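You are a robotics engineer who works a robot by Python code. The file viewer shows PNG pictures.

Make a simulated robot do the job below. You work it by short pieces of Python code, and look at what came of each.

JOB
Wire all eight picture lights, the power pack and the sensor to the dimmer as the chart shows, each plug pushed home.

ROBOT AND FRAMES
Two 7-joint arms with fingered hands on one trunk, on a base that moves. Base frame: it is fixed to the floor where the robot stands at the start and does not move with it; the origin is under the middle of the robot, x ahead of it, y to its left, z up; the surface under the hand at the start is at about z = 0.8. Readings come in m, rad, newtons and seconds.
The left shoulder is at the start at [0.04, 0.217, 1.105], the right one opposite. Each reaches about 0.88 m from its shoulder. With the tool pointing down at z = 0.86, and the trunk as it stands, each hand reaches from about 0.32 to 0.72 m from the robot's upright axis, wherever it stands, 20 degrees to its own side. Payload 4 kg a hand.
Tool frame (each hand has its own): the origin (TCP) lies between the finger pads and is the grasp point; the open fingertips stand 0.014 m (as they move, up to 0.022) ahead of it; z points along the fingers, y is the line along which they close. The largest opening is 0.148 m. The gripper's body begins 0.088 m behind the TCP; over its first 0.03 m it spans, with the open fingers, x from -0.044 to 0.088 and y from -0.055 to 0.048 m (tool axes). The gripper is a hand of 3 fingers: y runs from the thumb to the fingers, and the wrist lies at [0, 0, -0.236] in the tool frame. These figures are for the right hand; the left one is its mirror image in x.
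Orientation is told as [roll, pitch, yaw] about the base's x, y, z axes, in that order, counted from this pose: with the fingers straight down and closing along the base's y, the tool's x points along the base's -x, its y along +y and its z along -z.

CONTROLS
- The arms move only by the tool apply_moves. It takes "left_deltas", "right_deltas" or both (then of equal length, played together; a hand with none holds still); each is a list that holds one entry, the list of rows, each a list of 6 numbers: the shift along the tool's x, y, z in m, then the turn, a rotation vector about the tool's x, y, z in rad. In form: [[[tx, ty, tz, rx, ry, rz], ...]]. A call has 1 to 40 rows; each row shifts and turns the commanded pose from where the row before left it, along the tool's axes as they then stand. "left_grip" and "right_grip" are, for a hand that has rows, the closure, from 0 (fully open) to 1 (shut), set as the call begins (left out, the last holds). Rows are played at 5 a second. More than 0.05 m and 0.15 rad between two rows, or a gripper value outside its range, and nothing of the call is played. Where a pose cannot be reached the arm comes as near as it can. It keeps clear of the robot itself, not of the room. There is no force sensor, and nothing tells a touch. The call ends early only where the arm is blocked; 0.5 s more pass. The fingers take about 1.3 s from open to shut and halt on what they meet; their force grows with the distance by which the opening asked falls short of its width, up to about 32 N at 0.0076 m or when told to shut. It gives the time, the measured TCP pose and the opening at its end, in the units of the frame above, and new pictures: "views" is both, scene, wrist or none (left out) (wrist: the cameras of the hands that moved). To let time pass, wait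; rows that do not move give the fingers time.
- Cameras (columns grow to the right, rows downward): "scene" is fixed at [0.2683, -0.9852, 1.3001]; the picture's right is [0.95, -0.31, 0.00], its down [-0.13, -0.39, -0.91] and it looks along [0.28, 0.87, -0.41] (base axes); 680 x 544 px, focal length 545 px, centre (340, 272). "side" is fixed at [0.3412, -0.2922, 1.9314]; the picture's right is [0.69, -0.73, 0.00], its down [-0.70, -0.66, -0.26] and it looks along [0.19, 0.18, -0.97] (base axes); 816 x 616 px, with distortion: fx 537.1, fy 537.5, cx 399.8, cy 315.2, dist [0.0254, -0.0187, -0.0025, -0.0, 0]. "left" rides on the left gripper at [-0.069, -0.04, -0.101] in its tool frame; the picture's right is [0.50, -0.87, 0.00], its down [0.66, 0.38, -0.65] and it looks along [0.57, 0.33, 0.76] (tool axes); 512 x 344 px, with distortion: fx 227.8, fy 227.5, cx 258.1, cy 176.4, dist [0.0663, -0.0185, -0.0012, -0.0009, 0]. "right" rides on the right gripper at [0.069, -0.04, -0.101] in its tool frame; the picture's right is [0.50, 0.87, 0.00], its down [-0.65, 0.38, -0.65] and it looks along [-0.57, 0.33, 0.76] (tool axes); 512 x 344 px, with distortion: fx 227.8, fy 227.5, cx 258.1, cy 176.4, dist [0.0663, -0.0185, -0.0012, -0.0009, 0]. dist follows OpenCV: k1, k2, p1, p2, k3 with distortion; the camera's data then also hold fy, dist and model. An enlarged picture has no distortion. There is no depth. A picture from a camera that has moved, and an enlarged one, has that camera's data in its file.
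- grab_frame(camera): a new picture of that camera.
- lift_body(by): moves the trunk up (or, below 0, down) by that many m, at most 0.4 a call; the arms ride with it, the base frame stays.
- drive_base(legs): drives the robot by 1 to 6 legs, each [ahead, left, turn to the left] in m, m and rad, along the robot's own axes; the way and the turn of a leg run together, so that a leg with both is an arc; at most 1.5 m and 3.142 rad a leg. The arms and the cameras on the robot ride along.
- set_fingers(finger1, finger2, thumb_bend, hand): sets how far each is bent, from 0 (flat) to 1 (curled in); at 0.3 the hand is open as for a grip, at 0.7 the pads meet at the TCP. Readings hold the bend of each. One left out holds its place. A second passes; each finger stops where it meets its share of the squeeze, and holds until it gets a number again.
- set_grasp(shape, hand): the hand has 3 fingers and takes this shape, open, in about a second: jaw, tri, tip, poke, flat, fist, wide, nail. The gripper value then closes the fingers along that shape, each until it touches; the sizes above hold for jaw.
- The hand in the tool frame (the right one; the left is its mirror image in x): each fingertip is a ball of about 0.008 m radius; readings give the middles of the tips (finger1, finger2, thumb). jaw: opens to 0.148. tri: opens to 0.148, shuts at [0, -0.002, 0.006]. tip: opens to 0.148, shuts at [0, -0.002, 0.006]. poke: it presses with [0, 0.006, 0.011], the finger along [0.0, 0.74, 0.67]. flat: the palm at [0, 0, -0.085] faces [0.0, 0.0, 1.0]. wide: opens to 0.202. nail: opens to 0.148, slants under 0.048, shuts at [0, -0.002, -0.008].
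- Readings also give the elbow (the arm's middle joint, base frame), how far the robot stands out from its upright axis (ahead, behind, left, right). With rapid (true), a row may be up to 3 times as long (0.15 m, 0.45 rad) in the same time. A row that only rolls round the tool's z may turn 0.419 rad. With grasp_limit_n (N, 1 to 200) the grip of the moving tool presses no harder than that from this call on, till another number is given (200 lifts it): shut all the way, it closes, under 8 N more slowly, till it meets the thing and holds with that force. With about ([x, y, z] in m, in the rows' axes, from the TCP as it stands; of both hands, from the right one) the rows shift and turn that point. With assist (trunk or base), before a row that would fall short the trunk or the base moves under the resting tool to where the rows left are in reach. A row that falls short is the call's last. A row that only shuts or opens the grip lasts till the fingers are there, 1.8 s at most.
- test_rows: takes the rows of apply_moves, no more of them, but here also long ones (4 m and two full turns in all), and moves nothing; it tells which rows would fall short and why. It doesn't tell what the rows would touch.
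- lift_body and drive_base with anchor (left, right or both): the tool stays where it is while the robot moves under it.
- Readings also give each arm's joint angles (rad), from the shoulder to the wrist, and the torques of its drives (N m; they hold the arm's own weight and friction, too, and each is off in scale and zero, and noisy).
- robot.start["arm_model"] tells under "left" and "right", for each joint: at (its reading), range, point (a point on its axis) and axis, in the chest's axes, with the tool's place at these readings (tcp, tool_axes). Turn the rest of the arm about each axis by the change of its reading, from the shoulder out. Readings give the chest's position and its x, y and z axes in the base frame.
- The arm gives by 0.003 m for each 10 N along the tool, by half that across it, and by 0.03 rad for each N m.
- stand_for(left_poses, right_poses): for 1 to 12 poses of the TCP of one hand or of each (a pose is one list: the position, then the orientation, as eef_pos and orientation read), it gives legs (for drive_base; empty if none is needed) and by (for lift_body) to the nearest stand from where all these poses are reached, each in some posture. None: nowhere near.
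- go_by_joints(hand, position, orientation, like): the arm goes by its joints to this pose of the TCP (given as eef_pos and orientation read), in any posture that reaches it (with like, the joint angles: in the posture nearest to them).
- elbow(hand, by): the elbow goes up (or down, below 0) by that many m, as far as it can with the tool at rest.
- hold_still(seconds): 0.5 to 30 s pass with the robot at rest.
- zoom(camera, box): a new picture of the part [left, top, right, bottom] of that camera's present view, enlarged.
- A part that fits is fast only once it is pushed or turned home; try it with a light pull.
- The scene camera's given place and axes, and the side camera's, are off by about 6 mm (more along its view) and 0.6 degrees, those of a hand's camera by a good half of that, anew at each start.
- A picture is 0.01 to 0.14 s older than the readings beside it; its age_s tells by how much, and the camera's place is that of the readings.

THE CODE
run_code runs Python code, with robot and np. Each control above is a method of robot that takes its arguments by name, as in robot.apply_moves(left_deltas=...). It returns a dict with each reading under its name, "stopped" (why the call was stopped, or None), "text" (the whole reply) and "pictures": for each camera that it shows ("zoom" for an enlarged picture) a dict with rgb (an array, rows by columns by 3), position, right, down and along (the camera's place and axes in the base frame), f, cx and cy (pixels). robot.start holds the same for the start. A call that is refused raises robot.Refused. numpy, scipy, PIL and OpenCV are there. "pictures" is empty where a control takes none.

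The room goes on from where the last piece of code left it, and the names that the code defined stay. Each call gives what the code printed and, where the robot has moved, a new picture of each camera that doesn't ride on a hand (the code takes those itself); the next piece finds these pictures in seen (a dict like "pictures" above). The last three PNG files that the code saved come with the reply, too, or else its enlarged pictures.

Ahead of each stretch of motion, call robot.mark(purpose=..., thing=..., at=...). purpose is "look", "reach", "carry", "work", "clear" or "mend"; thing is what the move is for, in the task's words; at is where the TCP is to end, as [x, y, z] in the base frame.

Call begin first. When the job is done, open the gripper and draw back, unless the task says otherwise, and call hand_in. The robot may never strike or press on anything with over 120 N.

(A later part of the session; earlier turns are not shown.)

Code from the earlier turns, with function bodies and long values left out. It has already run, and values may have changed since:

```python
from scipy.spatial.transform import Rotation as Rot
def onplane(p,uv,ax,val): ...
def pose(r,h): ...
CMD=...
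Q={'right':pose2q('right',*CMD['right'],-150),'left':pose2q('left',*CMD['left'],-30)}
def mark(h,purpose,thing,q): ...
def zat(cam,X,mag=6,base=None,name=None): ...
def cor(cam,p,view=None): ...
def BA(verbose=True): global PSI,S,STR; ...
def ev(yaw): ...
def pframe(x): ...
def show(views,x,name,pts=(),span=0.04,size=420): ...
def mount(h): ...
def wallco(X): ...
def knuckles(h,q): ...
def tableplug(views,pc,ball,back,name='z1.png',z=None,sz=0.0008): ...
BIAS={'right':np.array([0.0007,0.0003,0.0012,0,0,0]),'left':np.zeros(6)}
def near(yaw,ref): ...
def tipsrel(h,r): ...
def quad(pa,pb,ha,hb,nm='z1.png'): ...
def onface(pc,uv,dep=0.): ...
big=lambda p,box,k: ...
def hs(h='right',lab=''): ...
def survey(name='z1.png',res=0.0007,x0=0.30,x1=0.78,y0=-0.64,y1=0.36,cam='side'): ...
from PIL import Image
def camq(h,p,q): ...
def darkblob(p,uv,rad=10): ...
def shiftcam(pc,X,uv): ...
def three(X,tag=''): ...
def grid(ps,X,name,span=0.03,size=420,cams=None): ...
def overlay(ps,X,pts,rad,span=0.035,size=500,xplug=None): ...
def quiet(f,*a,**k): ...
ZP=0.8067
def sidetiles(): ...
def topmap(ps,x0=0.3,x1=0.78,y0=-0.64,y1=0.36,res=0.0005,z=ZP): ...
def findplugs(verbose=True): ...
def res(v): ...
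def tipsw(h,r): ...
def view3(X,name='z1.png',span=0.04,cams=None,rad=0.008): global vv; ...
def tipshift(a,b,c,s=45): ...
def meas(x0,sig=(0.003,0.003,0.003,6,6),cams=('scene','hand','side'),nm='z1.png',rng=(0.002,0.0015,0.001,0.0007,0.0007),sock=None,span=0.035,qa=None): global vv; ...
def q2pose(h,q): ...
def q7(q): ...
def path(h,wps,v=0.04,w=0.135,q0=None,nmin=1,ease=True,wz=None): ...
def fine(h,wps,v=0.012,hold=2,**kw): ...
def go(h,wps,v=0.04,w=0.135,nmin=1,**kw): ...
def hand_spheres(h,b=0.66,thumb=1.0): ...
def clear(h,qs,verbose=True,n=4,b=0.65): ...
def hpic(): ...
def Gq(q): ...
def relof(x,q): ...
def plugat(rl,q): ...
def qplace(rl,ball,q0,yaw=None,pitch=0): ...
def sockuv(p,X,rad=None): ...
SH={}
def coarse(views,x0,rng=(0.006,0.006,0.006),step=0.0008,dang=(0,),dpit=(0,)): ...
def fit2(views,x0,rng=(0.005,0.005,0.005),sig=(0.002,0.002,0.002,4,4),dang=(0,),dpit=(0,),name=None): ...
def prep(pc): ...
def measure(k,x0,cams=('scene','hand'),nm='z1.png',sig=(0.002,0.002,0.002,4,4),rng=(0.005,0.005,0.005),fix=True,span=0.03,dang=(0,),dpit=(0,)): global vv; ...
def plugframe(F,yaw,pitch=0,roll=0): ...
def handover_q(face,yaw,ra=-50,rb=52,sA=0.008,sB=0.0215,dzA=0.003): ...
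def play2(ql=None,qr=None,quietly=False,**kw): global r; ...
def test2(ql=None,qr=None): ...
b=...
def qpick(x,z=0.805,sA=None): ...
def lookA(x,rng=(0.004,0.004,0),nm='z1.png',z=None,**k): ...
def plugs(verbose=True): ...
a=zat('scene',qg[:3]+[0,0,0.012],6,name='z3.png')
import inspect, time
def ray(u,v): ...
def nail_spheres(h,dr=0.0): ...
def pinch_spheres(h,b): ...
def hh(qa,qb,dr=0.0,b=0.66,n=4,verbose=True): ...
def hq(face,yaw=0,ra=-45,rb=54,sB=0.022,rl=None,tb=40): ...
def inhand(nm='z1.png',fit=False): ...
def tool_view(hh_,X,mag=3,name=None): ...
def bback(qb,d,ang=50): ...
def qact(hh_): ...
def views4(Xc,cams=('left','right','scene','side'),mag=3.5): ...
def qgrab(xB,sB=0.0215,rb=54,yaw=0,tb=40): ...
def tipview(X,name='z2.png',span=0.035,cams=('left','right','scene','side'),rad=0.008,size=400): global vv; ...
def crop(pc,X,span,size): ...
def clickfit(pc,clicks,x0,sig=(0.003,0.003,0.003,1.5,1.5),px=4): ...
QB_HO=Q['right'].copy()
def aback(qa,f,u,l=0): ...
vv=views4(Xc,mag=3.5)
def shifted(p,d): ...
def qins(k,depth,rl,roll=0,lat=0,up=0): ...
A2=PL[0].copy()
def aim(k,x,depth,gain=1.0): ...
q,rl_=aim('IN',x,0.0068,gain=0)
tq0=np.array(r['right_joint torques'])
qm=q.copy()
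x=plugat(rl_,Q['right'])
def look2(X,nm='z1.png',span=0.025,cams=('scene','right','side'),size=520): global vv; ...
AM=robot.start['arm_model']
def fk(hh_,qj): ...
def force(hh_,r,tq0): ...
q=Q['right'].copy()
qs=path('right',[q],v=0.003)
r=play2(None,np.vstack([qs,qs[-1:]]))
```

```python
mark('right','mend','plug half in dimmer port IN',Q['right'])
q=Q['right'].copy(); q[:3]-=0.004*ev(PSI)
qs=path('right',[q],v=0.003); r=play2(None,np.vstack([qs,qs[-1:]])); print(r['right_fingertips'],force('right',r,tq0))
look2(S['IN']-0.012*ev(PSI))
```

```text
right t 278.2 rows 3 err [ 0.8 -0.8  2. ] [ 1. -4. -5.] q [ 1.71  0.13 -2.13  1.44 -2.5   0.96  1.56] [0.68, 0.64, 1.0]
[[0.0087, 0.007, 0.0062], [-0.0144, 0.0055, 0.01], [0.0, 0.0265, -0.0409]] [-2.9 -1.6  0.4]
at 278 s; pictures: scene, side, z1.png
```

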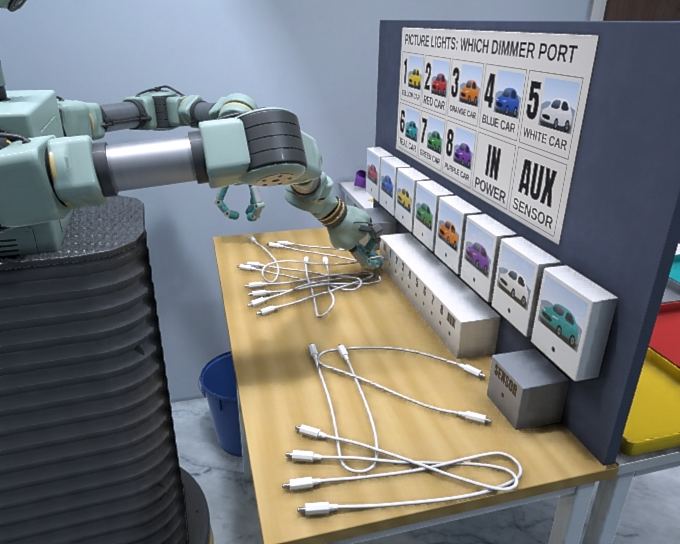

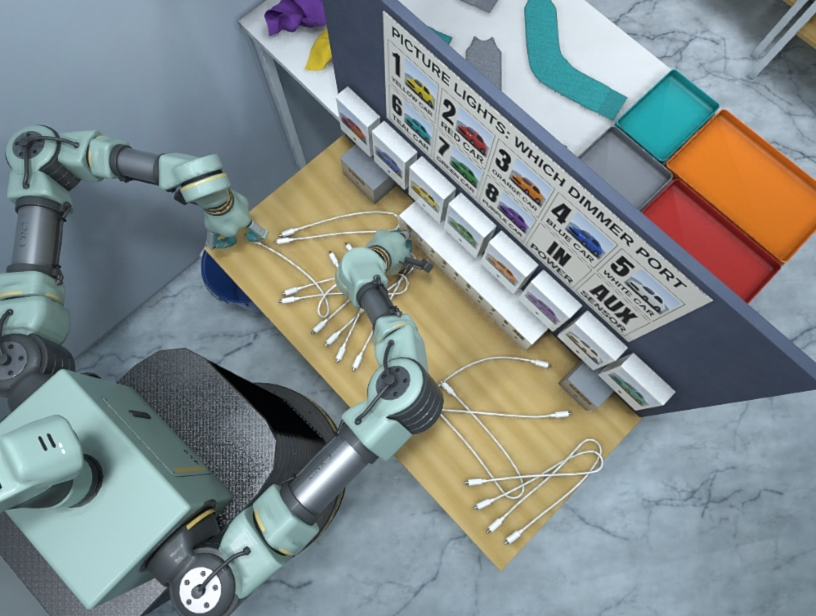

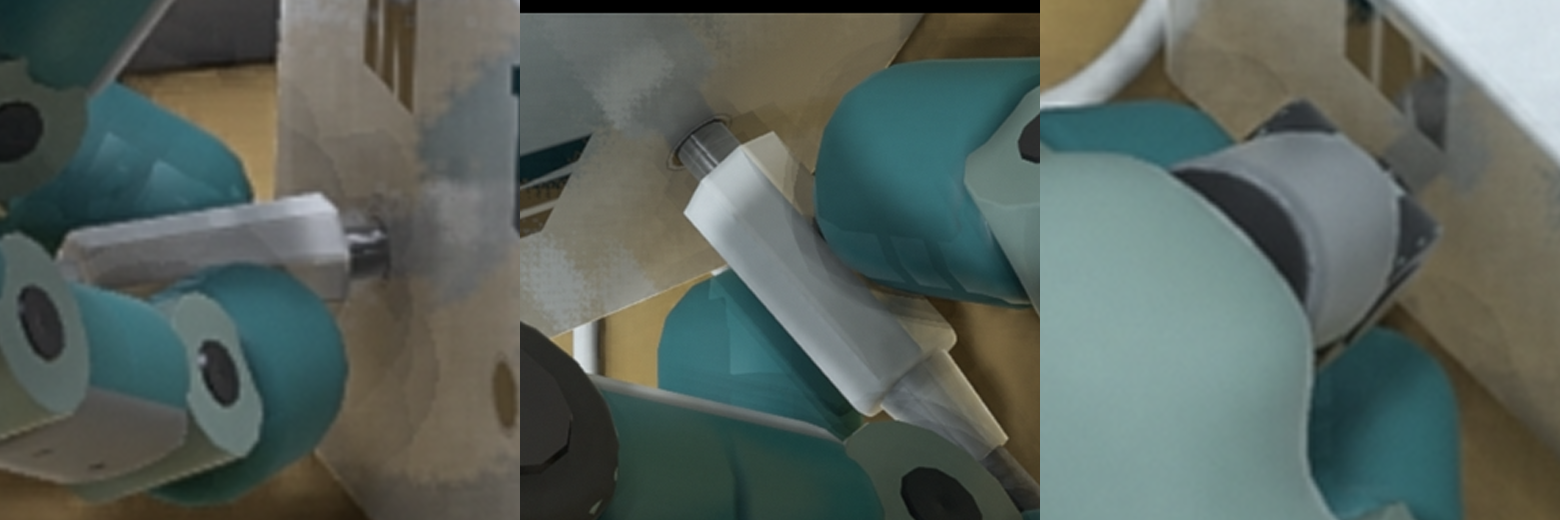

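```python
r=robot.set_fingers(finger1=0.635,finger2=0.635,hand='right'); print(r['right_fingertips'])
x=np.r_[S['IN']+0.002*ev(PSI),PSI+3,0]
x=measure('IN',x,cams=('scene','hand'),rng=(0.002,0.002,0.002),fix=False,dang=(-6,-3,0,3,6),dpit=(-9,-6,-3,0,3))
print(np.round([wallco(t)-wallco(S['IN']) for t in tipsw('right',r)],4), force('right',r,tq0))
```

```text
[[0.0174, 0.0097, 0.0061], [-0.0181, 0.0112, 0.0059], [0.0005, 0.0288, -0.0375]]
plug [0.7001 0.0209 0.8308] yaw -0.3 pitch -2.9 sd [0.4 0.9 0.8 2.1 2.1] n [(22, 0.37), (94, 0.15)]
ball rel socket mm (depth,left,up) [0.7 0.6 0.3] yaw err 2.7 pitch -2.9
[[-0.0178 -0.0209 -0.0066]
 [-0.0215  0.014  -0.0012]
 [-0.0621 -0.0108  0.0155]] [ 0.9  0.1 -1.2]
at 280 s; pictures: scene, side, z1.png
```

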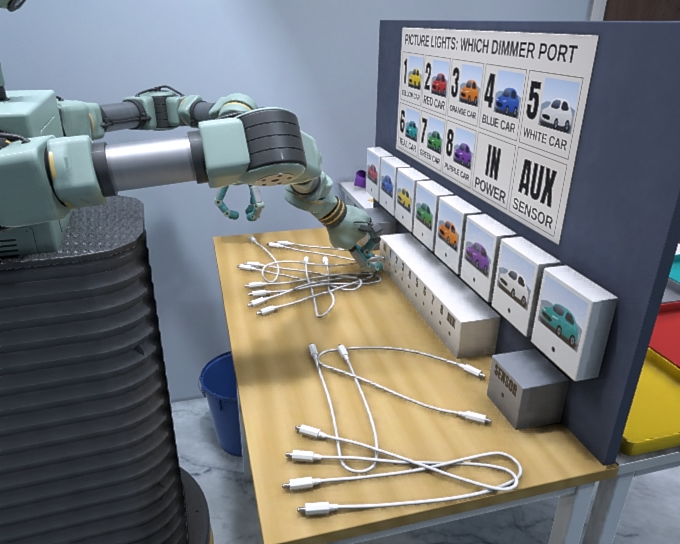

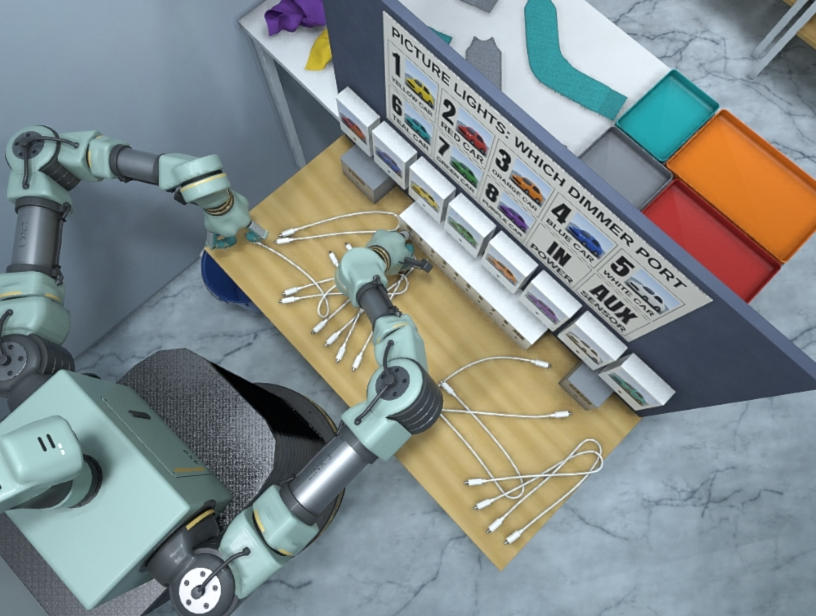

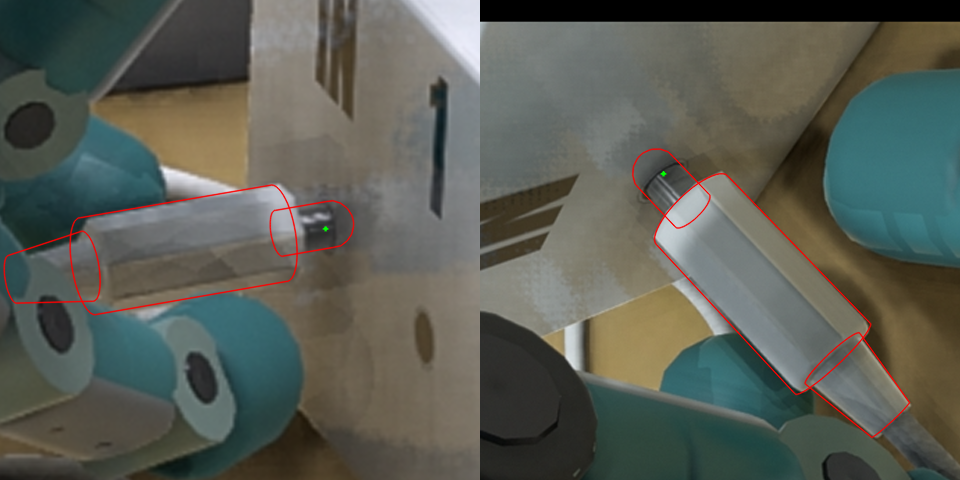

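```python
E=BIAS['right'][:3]+SH['hand']
qn=Q['right'].copy(); qn[3]=360+PSI; qn[:3]=S['IN']-0.041*ev(PSI)-0.0005*ev(PSI+90)+[0,0,-0.0003]-E; print(qn-Q['right'])
mark('right','work','push plug home in dimmer port IN',qn)
qs=path('right',[qn],v=0.012); r=play2(None,np.vstack([qs,qs[-1:]]))
r=robot.set_fingers(finger1=0.70,finger2=0.70,hand='right'); print(r['right_fingertips'],r['right_bend'])
tq0=np.array(r['right_joint torques'])
look2(S['IN']-0.022*ev(PSI),span=0.03)
```

```text
[-0.0197  0.0026  0.0016 -3.8448  0.      0.      0.    ]
right t 280.6 rows 3 err [ 0.3 -0.6  5. ] [-1.  3. -1.] q [ 1.74  0.11 -2.13  1.51 -2.55  1.09  1.65] [0.63, 0.63, 1.0]
[[0.0081, 0.0035, 0.006], [-0.0084, 0.0029, 0.0057], [-0.0003, 0.0279, -0.0395]] [0.69, 0.69, 1.0]
at 282 s; pictures: scene, side, z1.png
```

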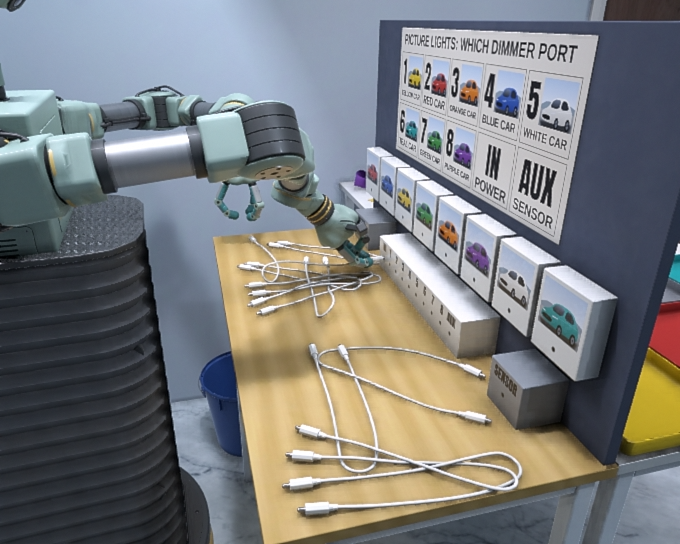

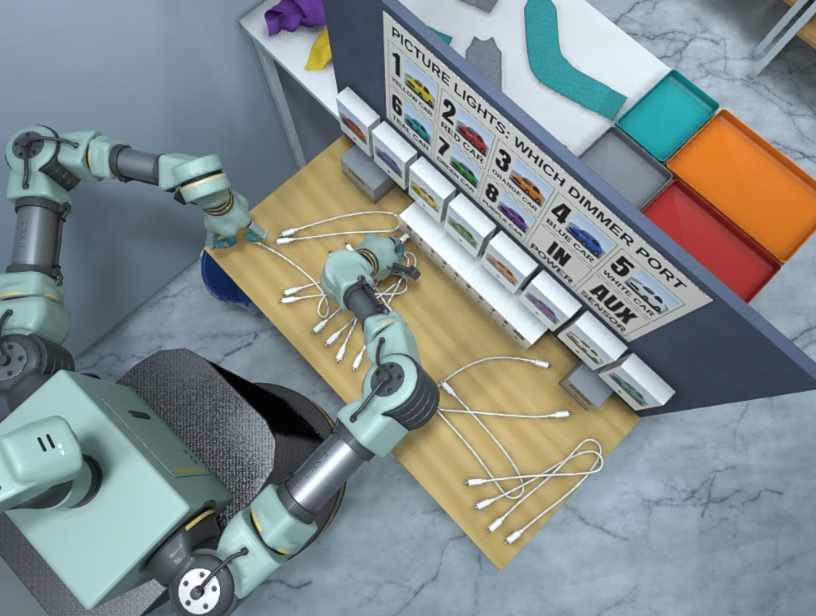

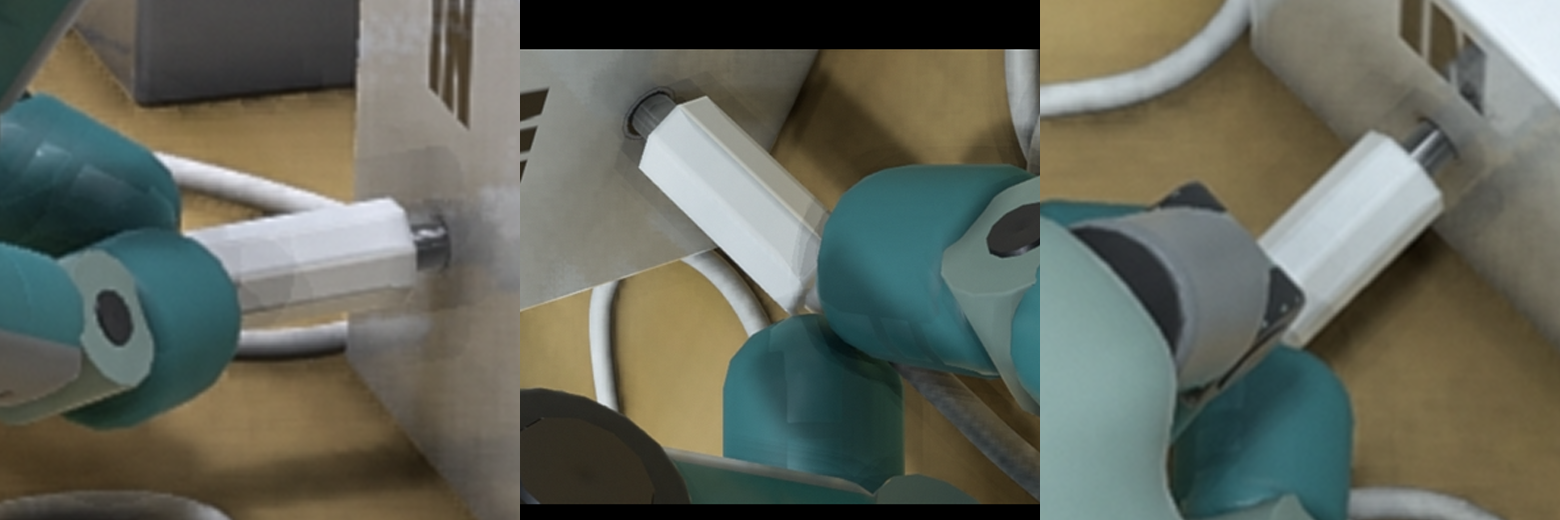

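```python
def push(d,v=0.004,up=0,lat=0):
    global r
    q=Q['right'].copy(); q[:3]+=d*ev(PSI)+lat*ev(PSI+90)+[0,0,up]
    qs=path('right',[q],v=v); r=play2(None,np.vstack([qs,qs[-1:]])); print(r['right_fingertips'][:2],'F',force('right',r,tq0))
push(0.009,up=-0.001)
look2(S['IN']-0.018*ev(PSI),span=0.03)
```

```text
right t 283.3 rows 4 err [-4.8  2.5  2.8] [-8.  2. -2.] q [ 1.72  0.11 -2.12  1.48 -2.52  1.07  1.62] [0.69, 0.69, 1.0]
[[0.0089, 0.0061, 0.0057], [-0.0086, 0.0054, 0.0073]] F [ 8.9  0.4 -3.4]
at 283 s; pictures: scene, side, z1.png
```

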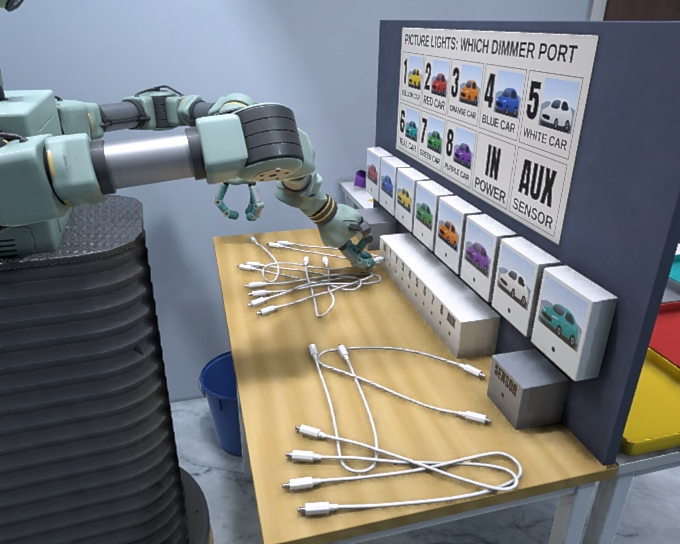

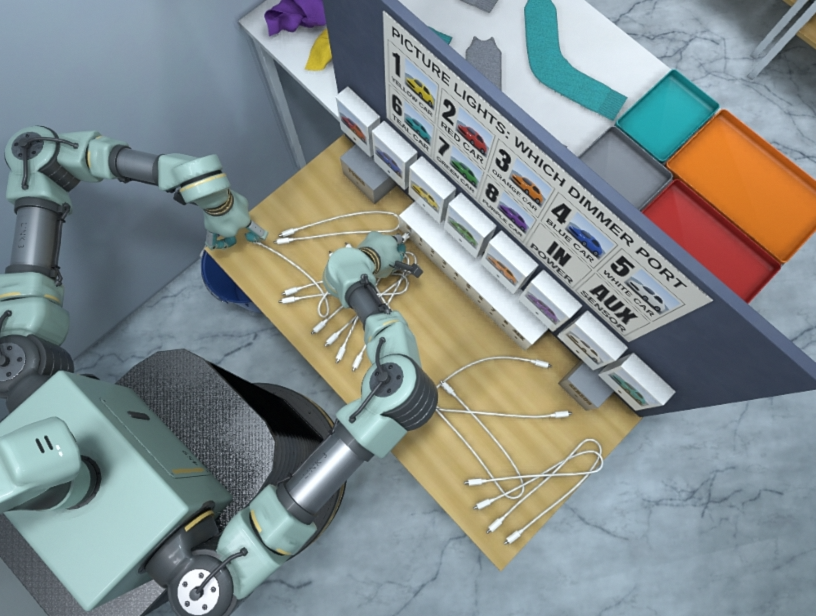

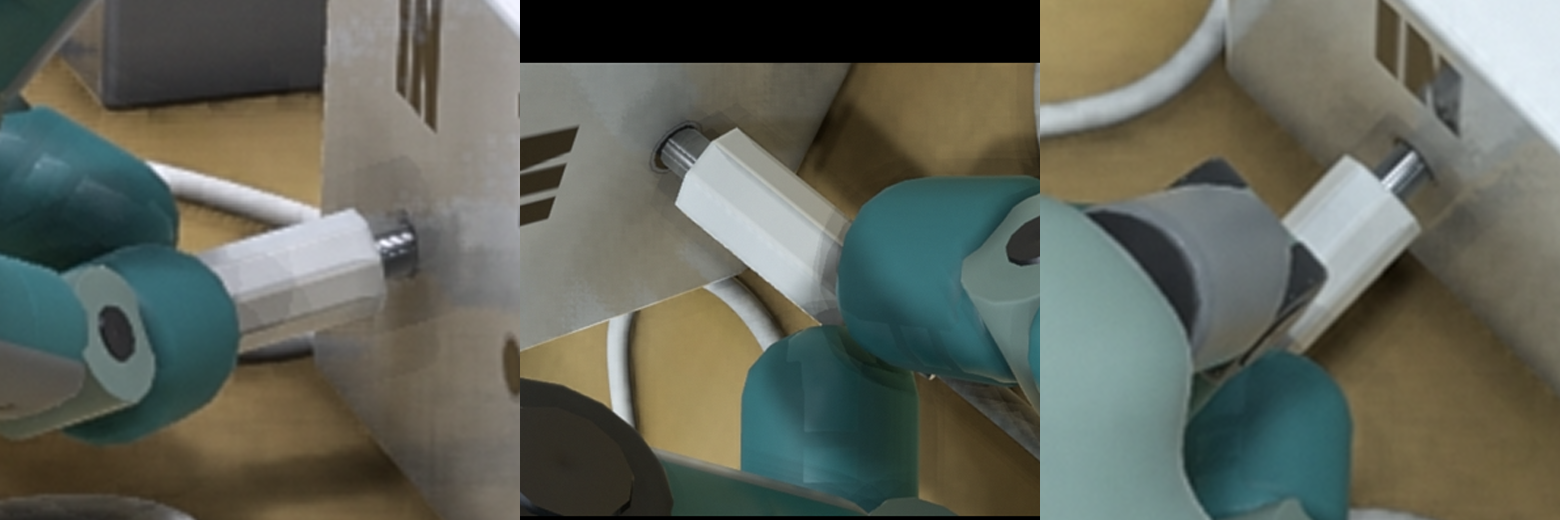

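```python
def mins(k,x,nm='z1.png',cams=('scene','hand'),dang=(-4,0,4),dpit=(-5,0,5),rng=(0.002,0.0015,0.0015)):
    """fit of a plug whose pin is in the socket"""
    x=measure(k,x,cams=cams,nm=nm,rng=rng,fix=False,dang=dang,dpit=dpit); o,G=pframe(x)
    print('rear off axis mm (left,up)',np.round(np.array([ev(PSI+90),[0,0,1]])@(o-0.038*G[:,0]-S[k])*1000,1)); return x
x[4]=-10; x=mins('IN',x)
o,G=pframe(x); off=np.array([ev(PSI+90),[0,0,1]])@(o-0.038*G[:,0]-S['IN'])
push(0.0,v=0.003,up=-off[1],lat=-off[0])
x[3]=PSI; x[4]=-2; x=mins('IN',x,'z2.png',rng=(0.005,0.0015,0.0015))
```

```text
plug [0.7022 0.0197 0.8299] yaw -0.5 pitch -10.7 sd [0.7 0.9 1.  2.6 2.6] n [(25, 0.45), (46, 0.14)]
ball rel socket mm (depth,left,up) [ 2.9 -0.5 -0.6] yaw err 2.5 pitch -10.7
rear off axis mm (left,up) [-2.2 -7.7]
right t 284.6 rows 5 err [-3.3  0.4  1.7] [-10.   2.  -3.] q [ 1.74  0.1  -2.12  1.48 -2.5   1.07  1.61] [0.69, 0.69, 1.0]
[[0.0083, 0.0051, 0.0064], [-0.0085, 0.0032, 0.0057]] F [ 6.  -1.1  1.5]
plug [0.6994 0.018  0.8299] yaw -6.9 pitch -1.7 sd [0.9 1.1 1.6 3.7 2.3] n [(9, 0.28), (9, 0.09)]
ball rel socket mm (depth,left,up) [ 0.1 -2.4 -0.6] yaw err -4.0 pitch -1.7
rear off axis mm (left,up) [ 0.2 -1.7]
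at 285 s; pictures: scene, side, z1.png, z2.png
```

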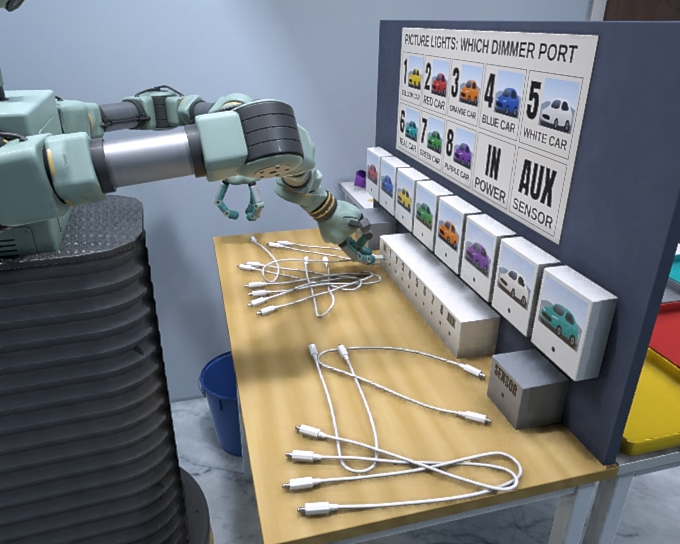

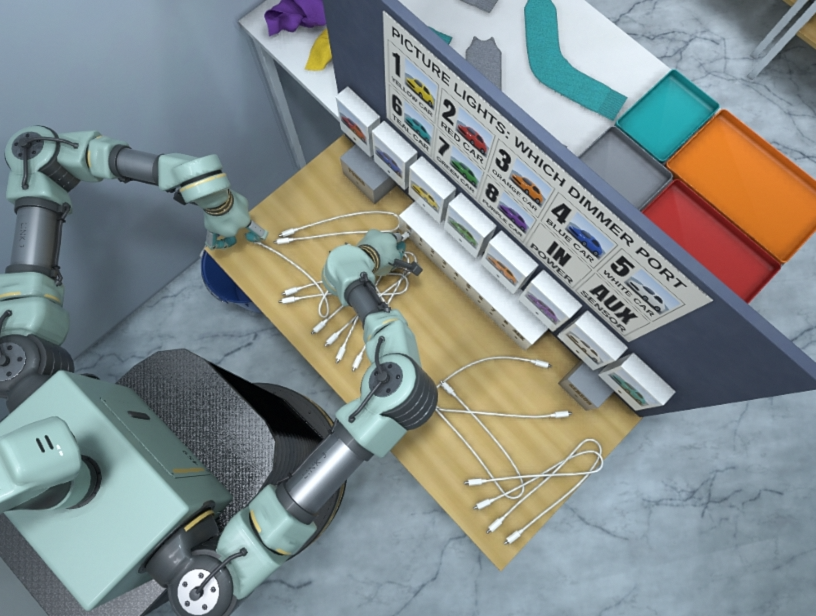

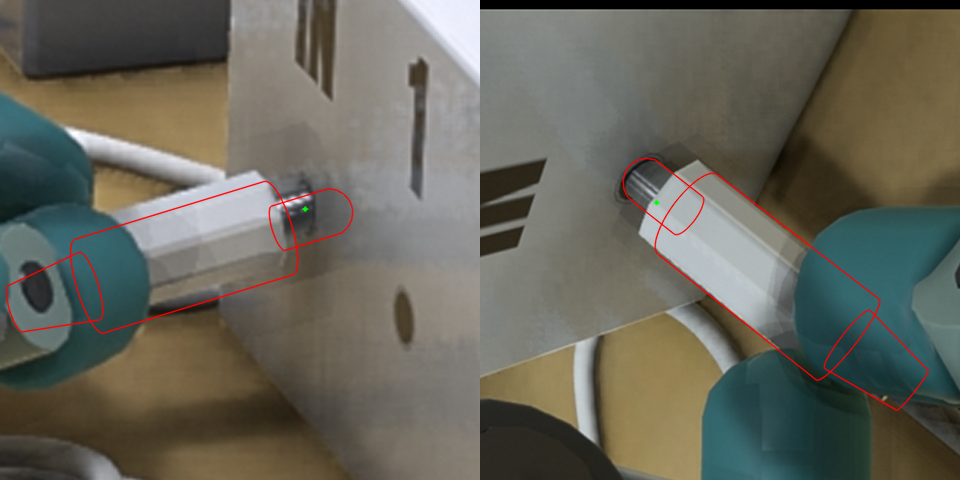

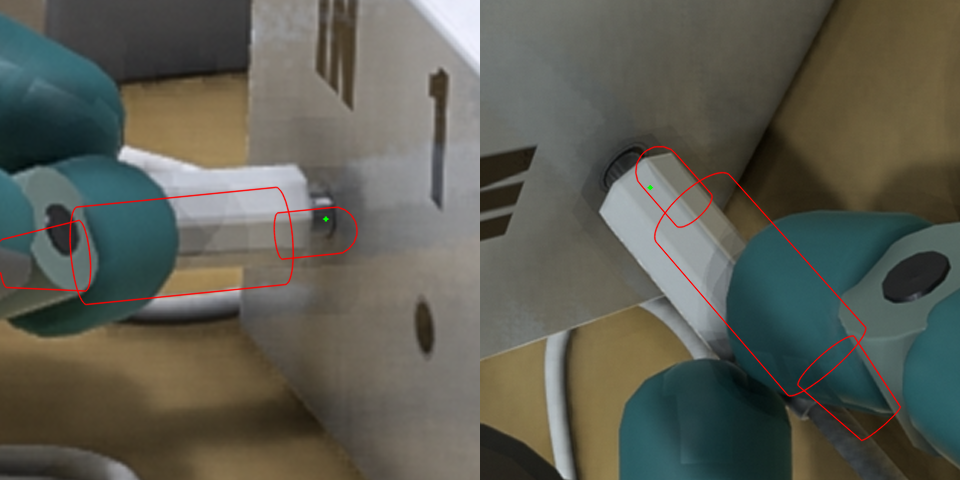

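```python
push(0.006,v=0.003)
look2(S['IN']-0.016*ev(PSI),span=0.03)
```

```text
right t 285.3 rows 3 err [-6.   0.3  0.6] [-11.   2.  -3.] q [ 1.73  0.1  -2.11  1.46 -2.49  1.06  1.59] [0.68, 0.69, 1.0]
[[0.0084, 0.0059, 0.0081], [-0.0085, 0.0032, 0.0057]] F [11.2  1.1 -1. ]
at 285 s; pictures: scene, side, z1.png
```

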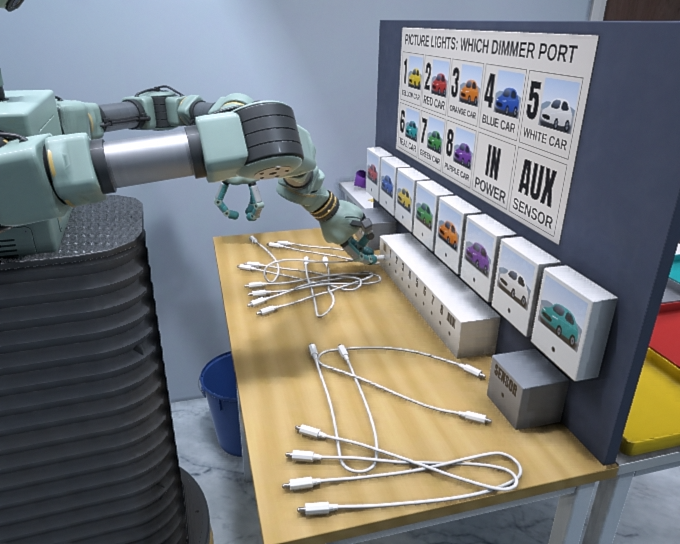

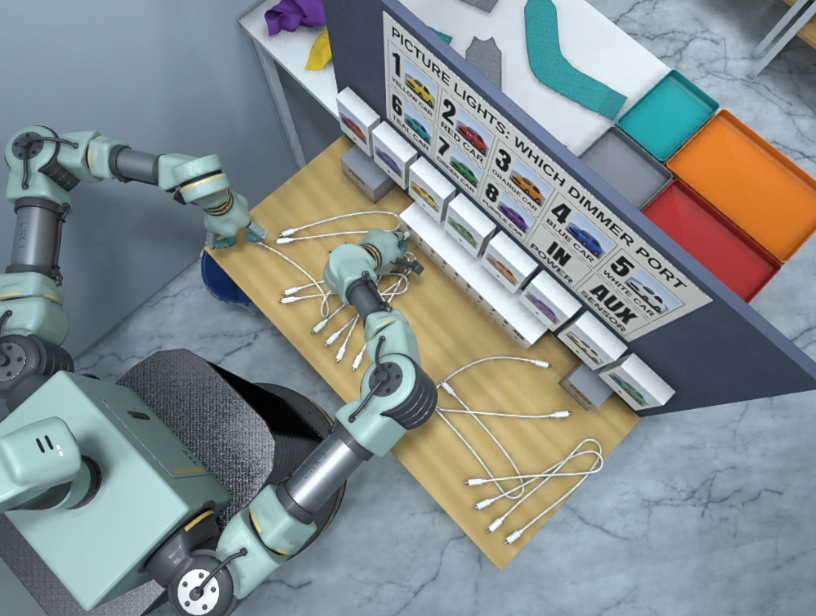

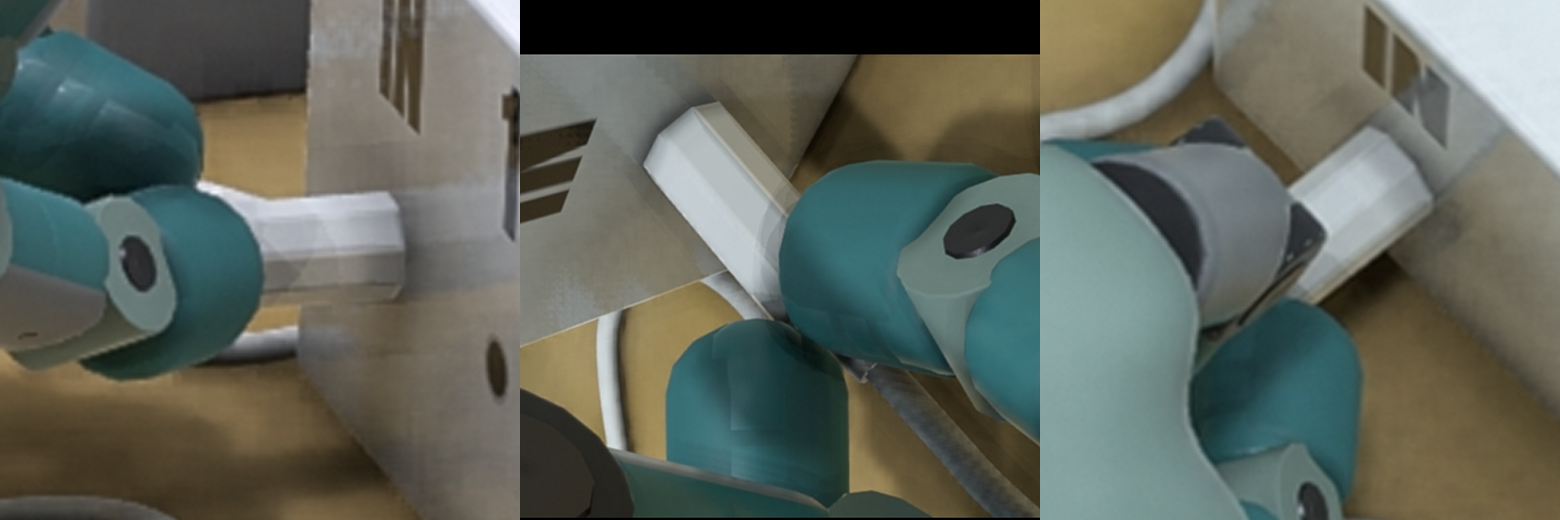

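```python
push(0.002,v=0.003)
p_home=vv[0]
push(-0.014,v=0.006,up=-0.003)
look2(S['IN']-0.016*ev(PSI),span=0.03)
```

```text
right t 285.8 rows 2 err [-6.8  2.   2. ] [-13.   0.  -1.] q [ 1.73  0.1  -2.11  1.45 -2.48  1.06  1.58] [0.68, 0.69, 1.0]
[[0.0095, 0.0062, 0.0077], [-0.0091, 0.0038, 0.0056]] F [13.6  1.2 -0.9]
right t 287.2 rows 4 err [0.4 0.1 2.8] [-1.  3. -1.] q [ 1.73  0.11 -2.12  1.5  -2.54  1.09  1.63] [0.73, 0.68, 1.0]
[[0.0028, -0.0028, 0.0036], [-0.0078, 0.0077, 0.007]] F [-1.2  1.  -2.3]
at 287 s; pictures: scene, side, z1.png
```

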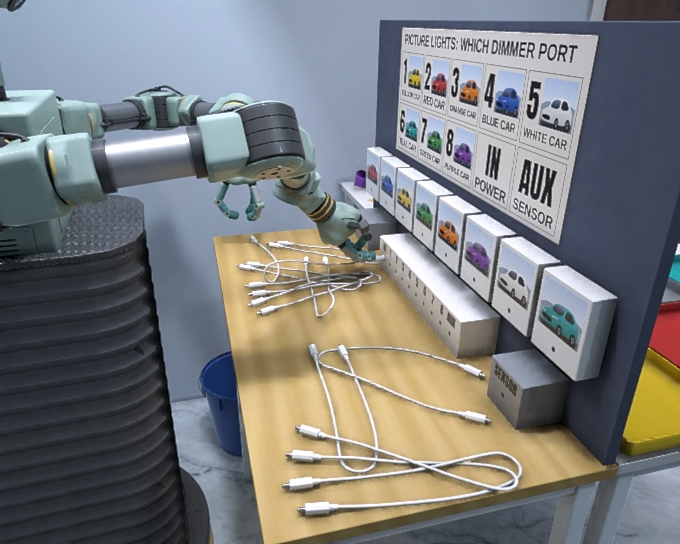

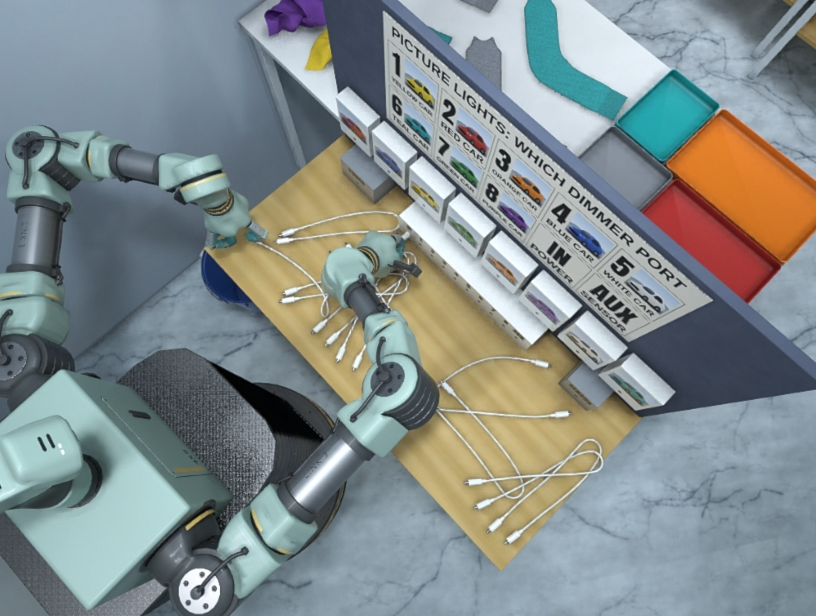

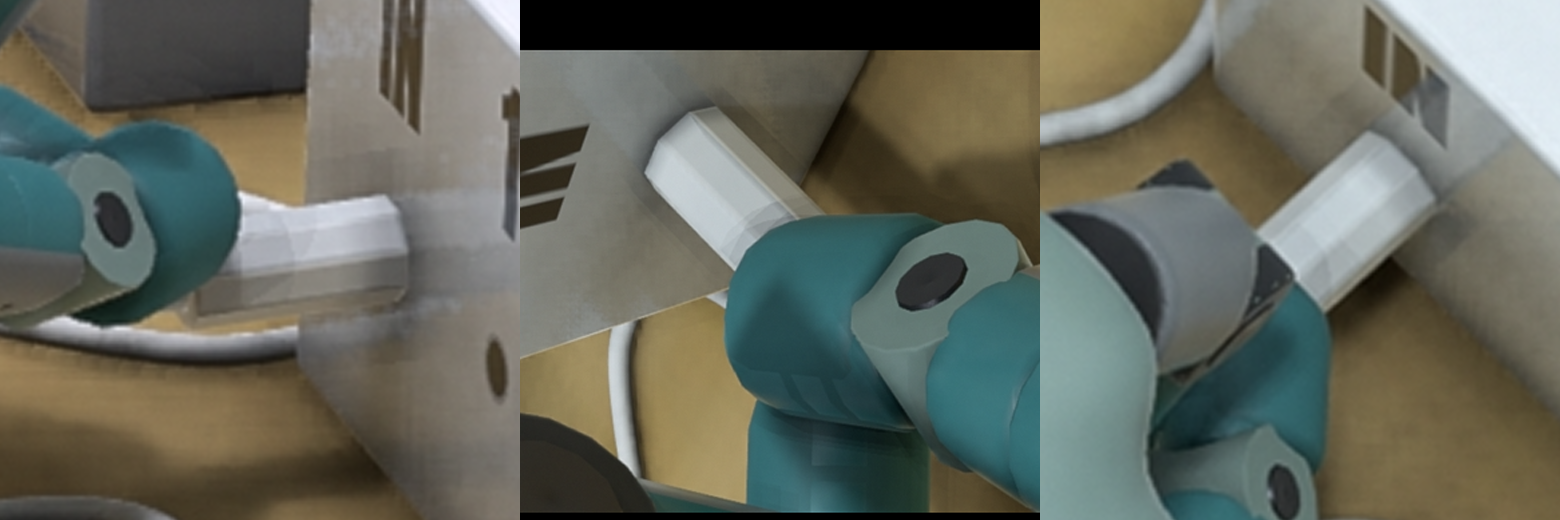

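```python
mark('right','clear','plug home in dimmer port IN',bback(Q['right'],0.05))
r=robot.set_fingers(finger1=0.62,finger2=0.62,hand='right')
def camr(hh_,p):
    m=mount(hh_); P,R=pose(r,hh_); o=dict(p); o['position']=P+R@m['position']
    for k in ('right','down','along'): o[k]=R@m[k]
    return cor(hh_,o)
def views4(Xc,cams=('left','right','scene','side'),mag=3.5):
    return [camr(c,zat(c,Xc,mag)) if c in ('left','right') else cor(c,zat(c,Xc,6)) for c in cams]
PL=plugs()
p=robot.grab_frame(camera='left')['pictures']['left']; Image.fromarray(p['rgb']).resize((1024,688),Image.LANCZOS).save('z2.png')
```

```text
0 [0.5035 0.2331] 155.4
1 [0.4843 0.2305] 142.7
2 [0.4132 0.1295] 152.9
3 [0.3969 0.1215] 144.1
4 [0.3972 0.0199] 177.1
5 [ 0.3979 -0.0197] 178.5
6 [ 0.3895 -0.0629] -158.2
7 [ 0.4003 -0.0998] -161.9
8 [ 0.5099 -0.2497] 88.0
9 [ 0.6931 -0.3969] -62.1
10 [ 0.3932 -0.4223] 139.1
11 [ 0.3701 -0.4668] 155.9
12 [ 0.6456 -0.4888] -39.9
13 [ 0.3548 -0.5147] 172.8
14 [ 0.3633 -0.5529] 167.6
at 289 s; pictures: scene, side, z1.png, z2.png
```

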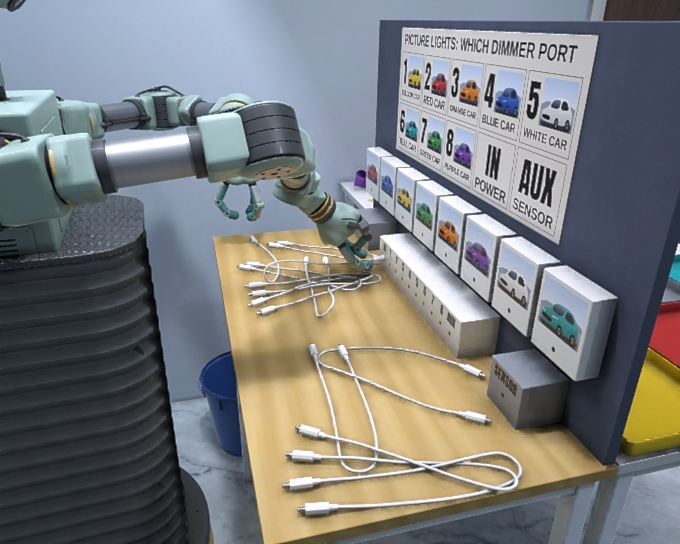

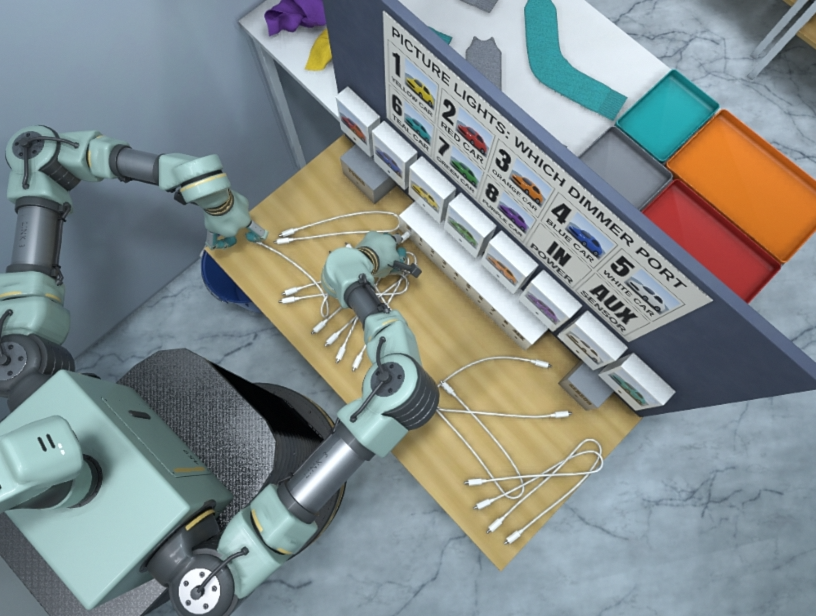

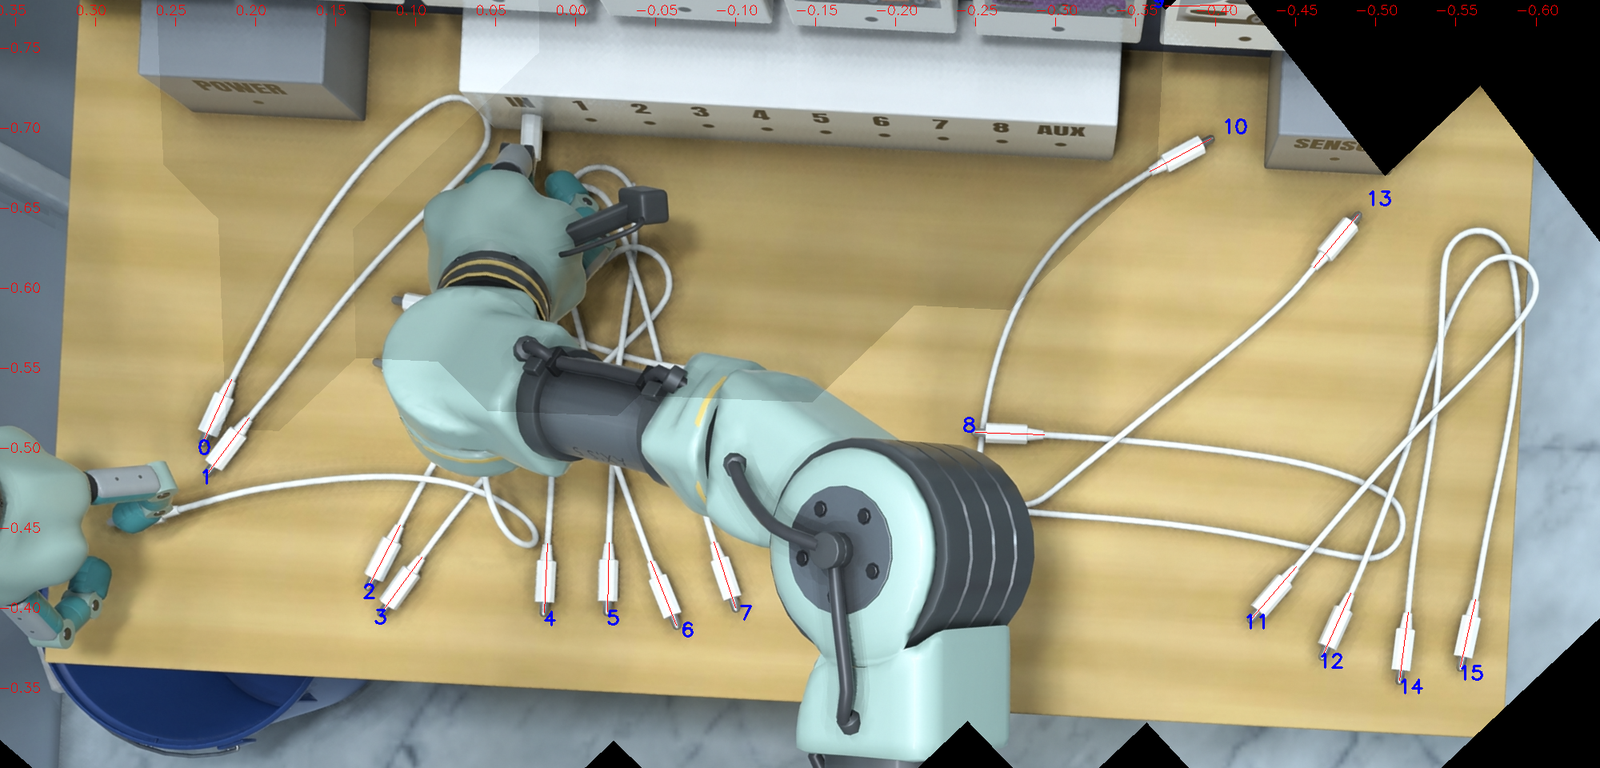

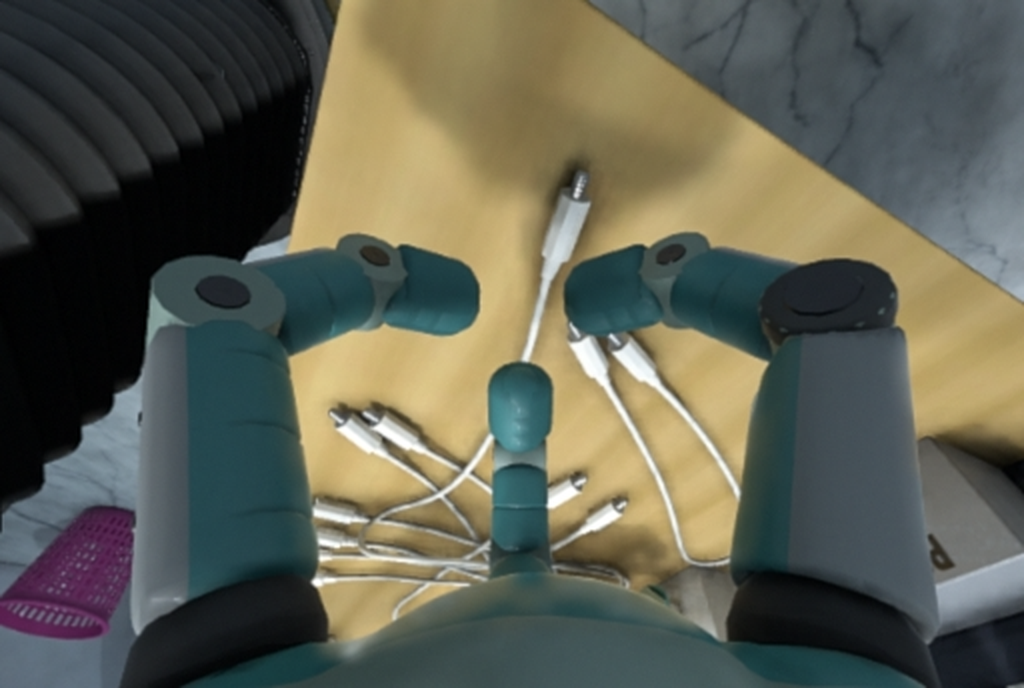

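```python
def seeA(x,nm='z1.png',rng=(0.004,0.004,0),dang=(0,),zs=0.0002):
    """plug on the table, in the left hand's reading frame"""
    pz=camr('left',zat('left',x[:3]-0.02*ev(x[3]),3))
    y=quiet(fit2,[pz],x,rng,(0.003,0.003,zs,4,0.3),dang=dang); show([pz],y,nm,span=0.035,size=400); return y
pf=camr('left',robot.zoom(camera='left',box=[190,40,380,168])['pictures']['zoom'])
def pix(p,u,v,box=(190,40,380,168)):
    W=p['rgb'].shape[1]; return (u-box[0])*W/(box[2]-box[0]),(v-box[1])*W/(box[2]-box[0])
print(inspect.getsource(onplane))
a=onplane(pf,pix(pf,290,90),ZP); b=onplane(pf,pix(pf,275,140),ZP); print(a,b)
x=np.r_[a,np.degrees(np.arctan2(*(a-b)[1::-1])),0]; A2=seeA(x,rng=(0.008,0.008,0),dang=(-4,0,4)); print(A2)
```

```text
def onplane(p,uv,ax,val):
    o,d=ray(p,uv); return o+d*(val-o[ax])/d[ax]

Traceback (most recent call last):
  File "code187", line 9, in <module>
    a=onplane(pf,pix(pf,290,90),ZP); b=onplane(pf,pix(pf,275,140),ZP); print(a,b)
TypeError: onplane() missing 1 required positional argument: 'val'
at 289 s; pictures: 1162_zoom.png
```

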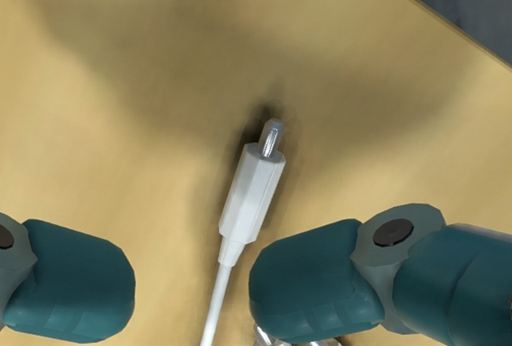

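```python
def ray(p,uv):
    d=p['along']+(uv[0]-p['cx'])/p['f']*p['right']+(uv[1]-p['cy'])/p['f']*p['down']; return np.array(p['position']),d/np.linalg.norm(d)
a=onplane(pf,(274,128),2,ZP); b=onplane(pf,(226,262),2,ZP); print(a,b)
x=np.r_[a,np.degrees(np.arctan2(*(a-b)[1::-1])),0]; A2=seeA(x,rng=(0.003,0.003,0),dang=(-4,0,4)); print(A2)
def qpickr(x,z,sA=0.012,yaw0=170):
    """reading-frame pose for the nail grasp"""
    yaw=near(x[3]+90,yaw0); return np.r_[(x[:3]-(0.0068+sA)*ev(x[3])+0.0112*ev(yaw))[:2],z,yaw,0,0,0]
def err(hh_): return np.r_[pose(r,hh_)[0]-CMD[hh_][0],0,0,0,0]
print(err('left'),qpickr(A2,0.815))
```

```text
[0.4556 0.2931 0.8067] [0.4636 0.2507 0.8067]
[  0.4557   0.2928   0.8067 100.8595   0.0012]
[-0.0003  0.0038  0.002   0.      0.      0.      0.    ] [  0.4483   0.2722   0.815  190.8595   0.       0.       0.    ]
at 289 s; pictures: z1.png
```

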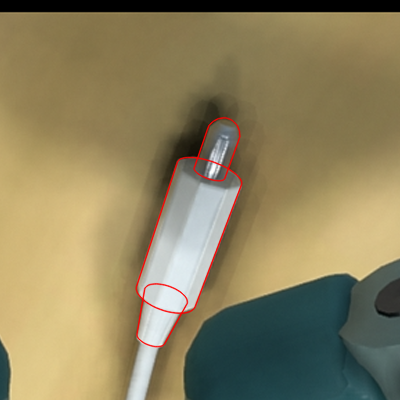

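```python
QSB=bback(QB_HO,0.10)
eL=err('left'); eL[2]=0
q1=qpickr(A2,0.811)-eL
ql=path('left',[q1+np.r_[0,0,0.018,3,0,0,0],q1],v=0.025)
qr=path('right',[bback(Q['right'],0.04,ang=30),np.r_[0.56,0.02,0.97,360,40,35,180],QSB],v=0.04)
clear('right',qr); print(len(ql),len(qr),test2(ql,qr))
mark('left','reach','other plug of the power cable',q1)
r=play2(ql,qr)
A2=seeA(A2); print(A2, (qpickr(A2,0.811)-qact('left')).round(4))
```

```text
clear [('f10', 'table', 40), ('f11', 'table', 45), ('f10', 'dimmer', 46), ('f20', 'dimmer', 46)]
7 9 every row is in reach
left t 291.0 rows 9 err [-0.9  1.   1.4] [-4.  3. -3.] q [ 1.48  0.93 -1.61  1.95 -2.22  1.79  0.66] [0.68, 0.68, 0.56]
right t 291.0 rows 9 err [-0.2 -2.4  2. ] [-2. -1. -2.] q [ 1.88  0.64 -1.64  2.32 -2.67  1.1   2.16] [0.62, 0.62, 1.0]
[  0.4569   0.2918   0.8067 100.6999   0.0056] [ 0.0017  0.0018 -0.0014 -0.1596  0.      0.      0.    ]
at 291 s; pictures: scene, side, z1.png
```

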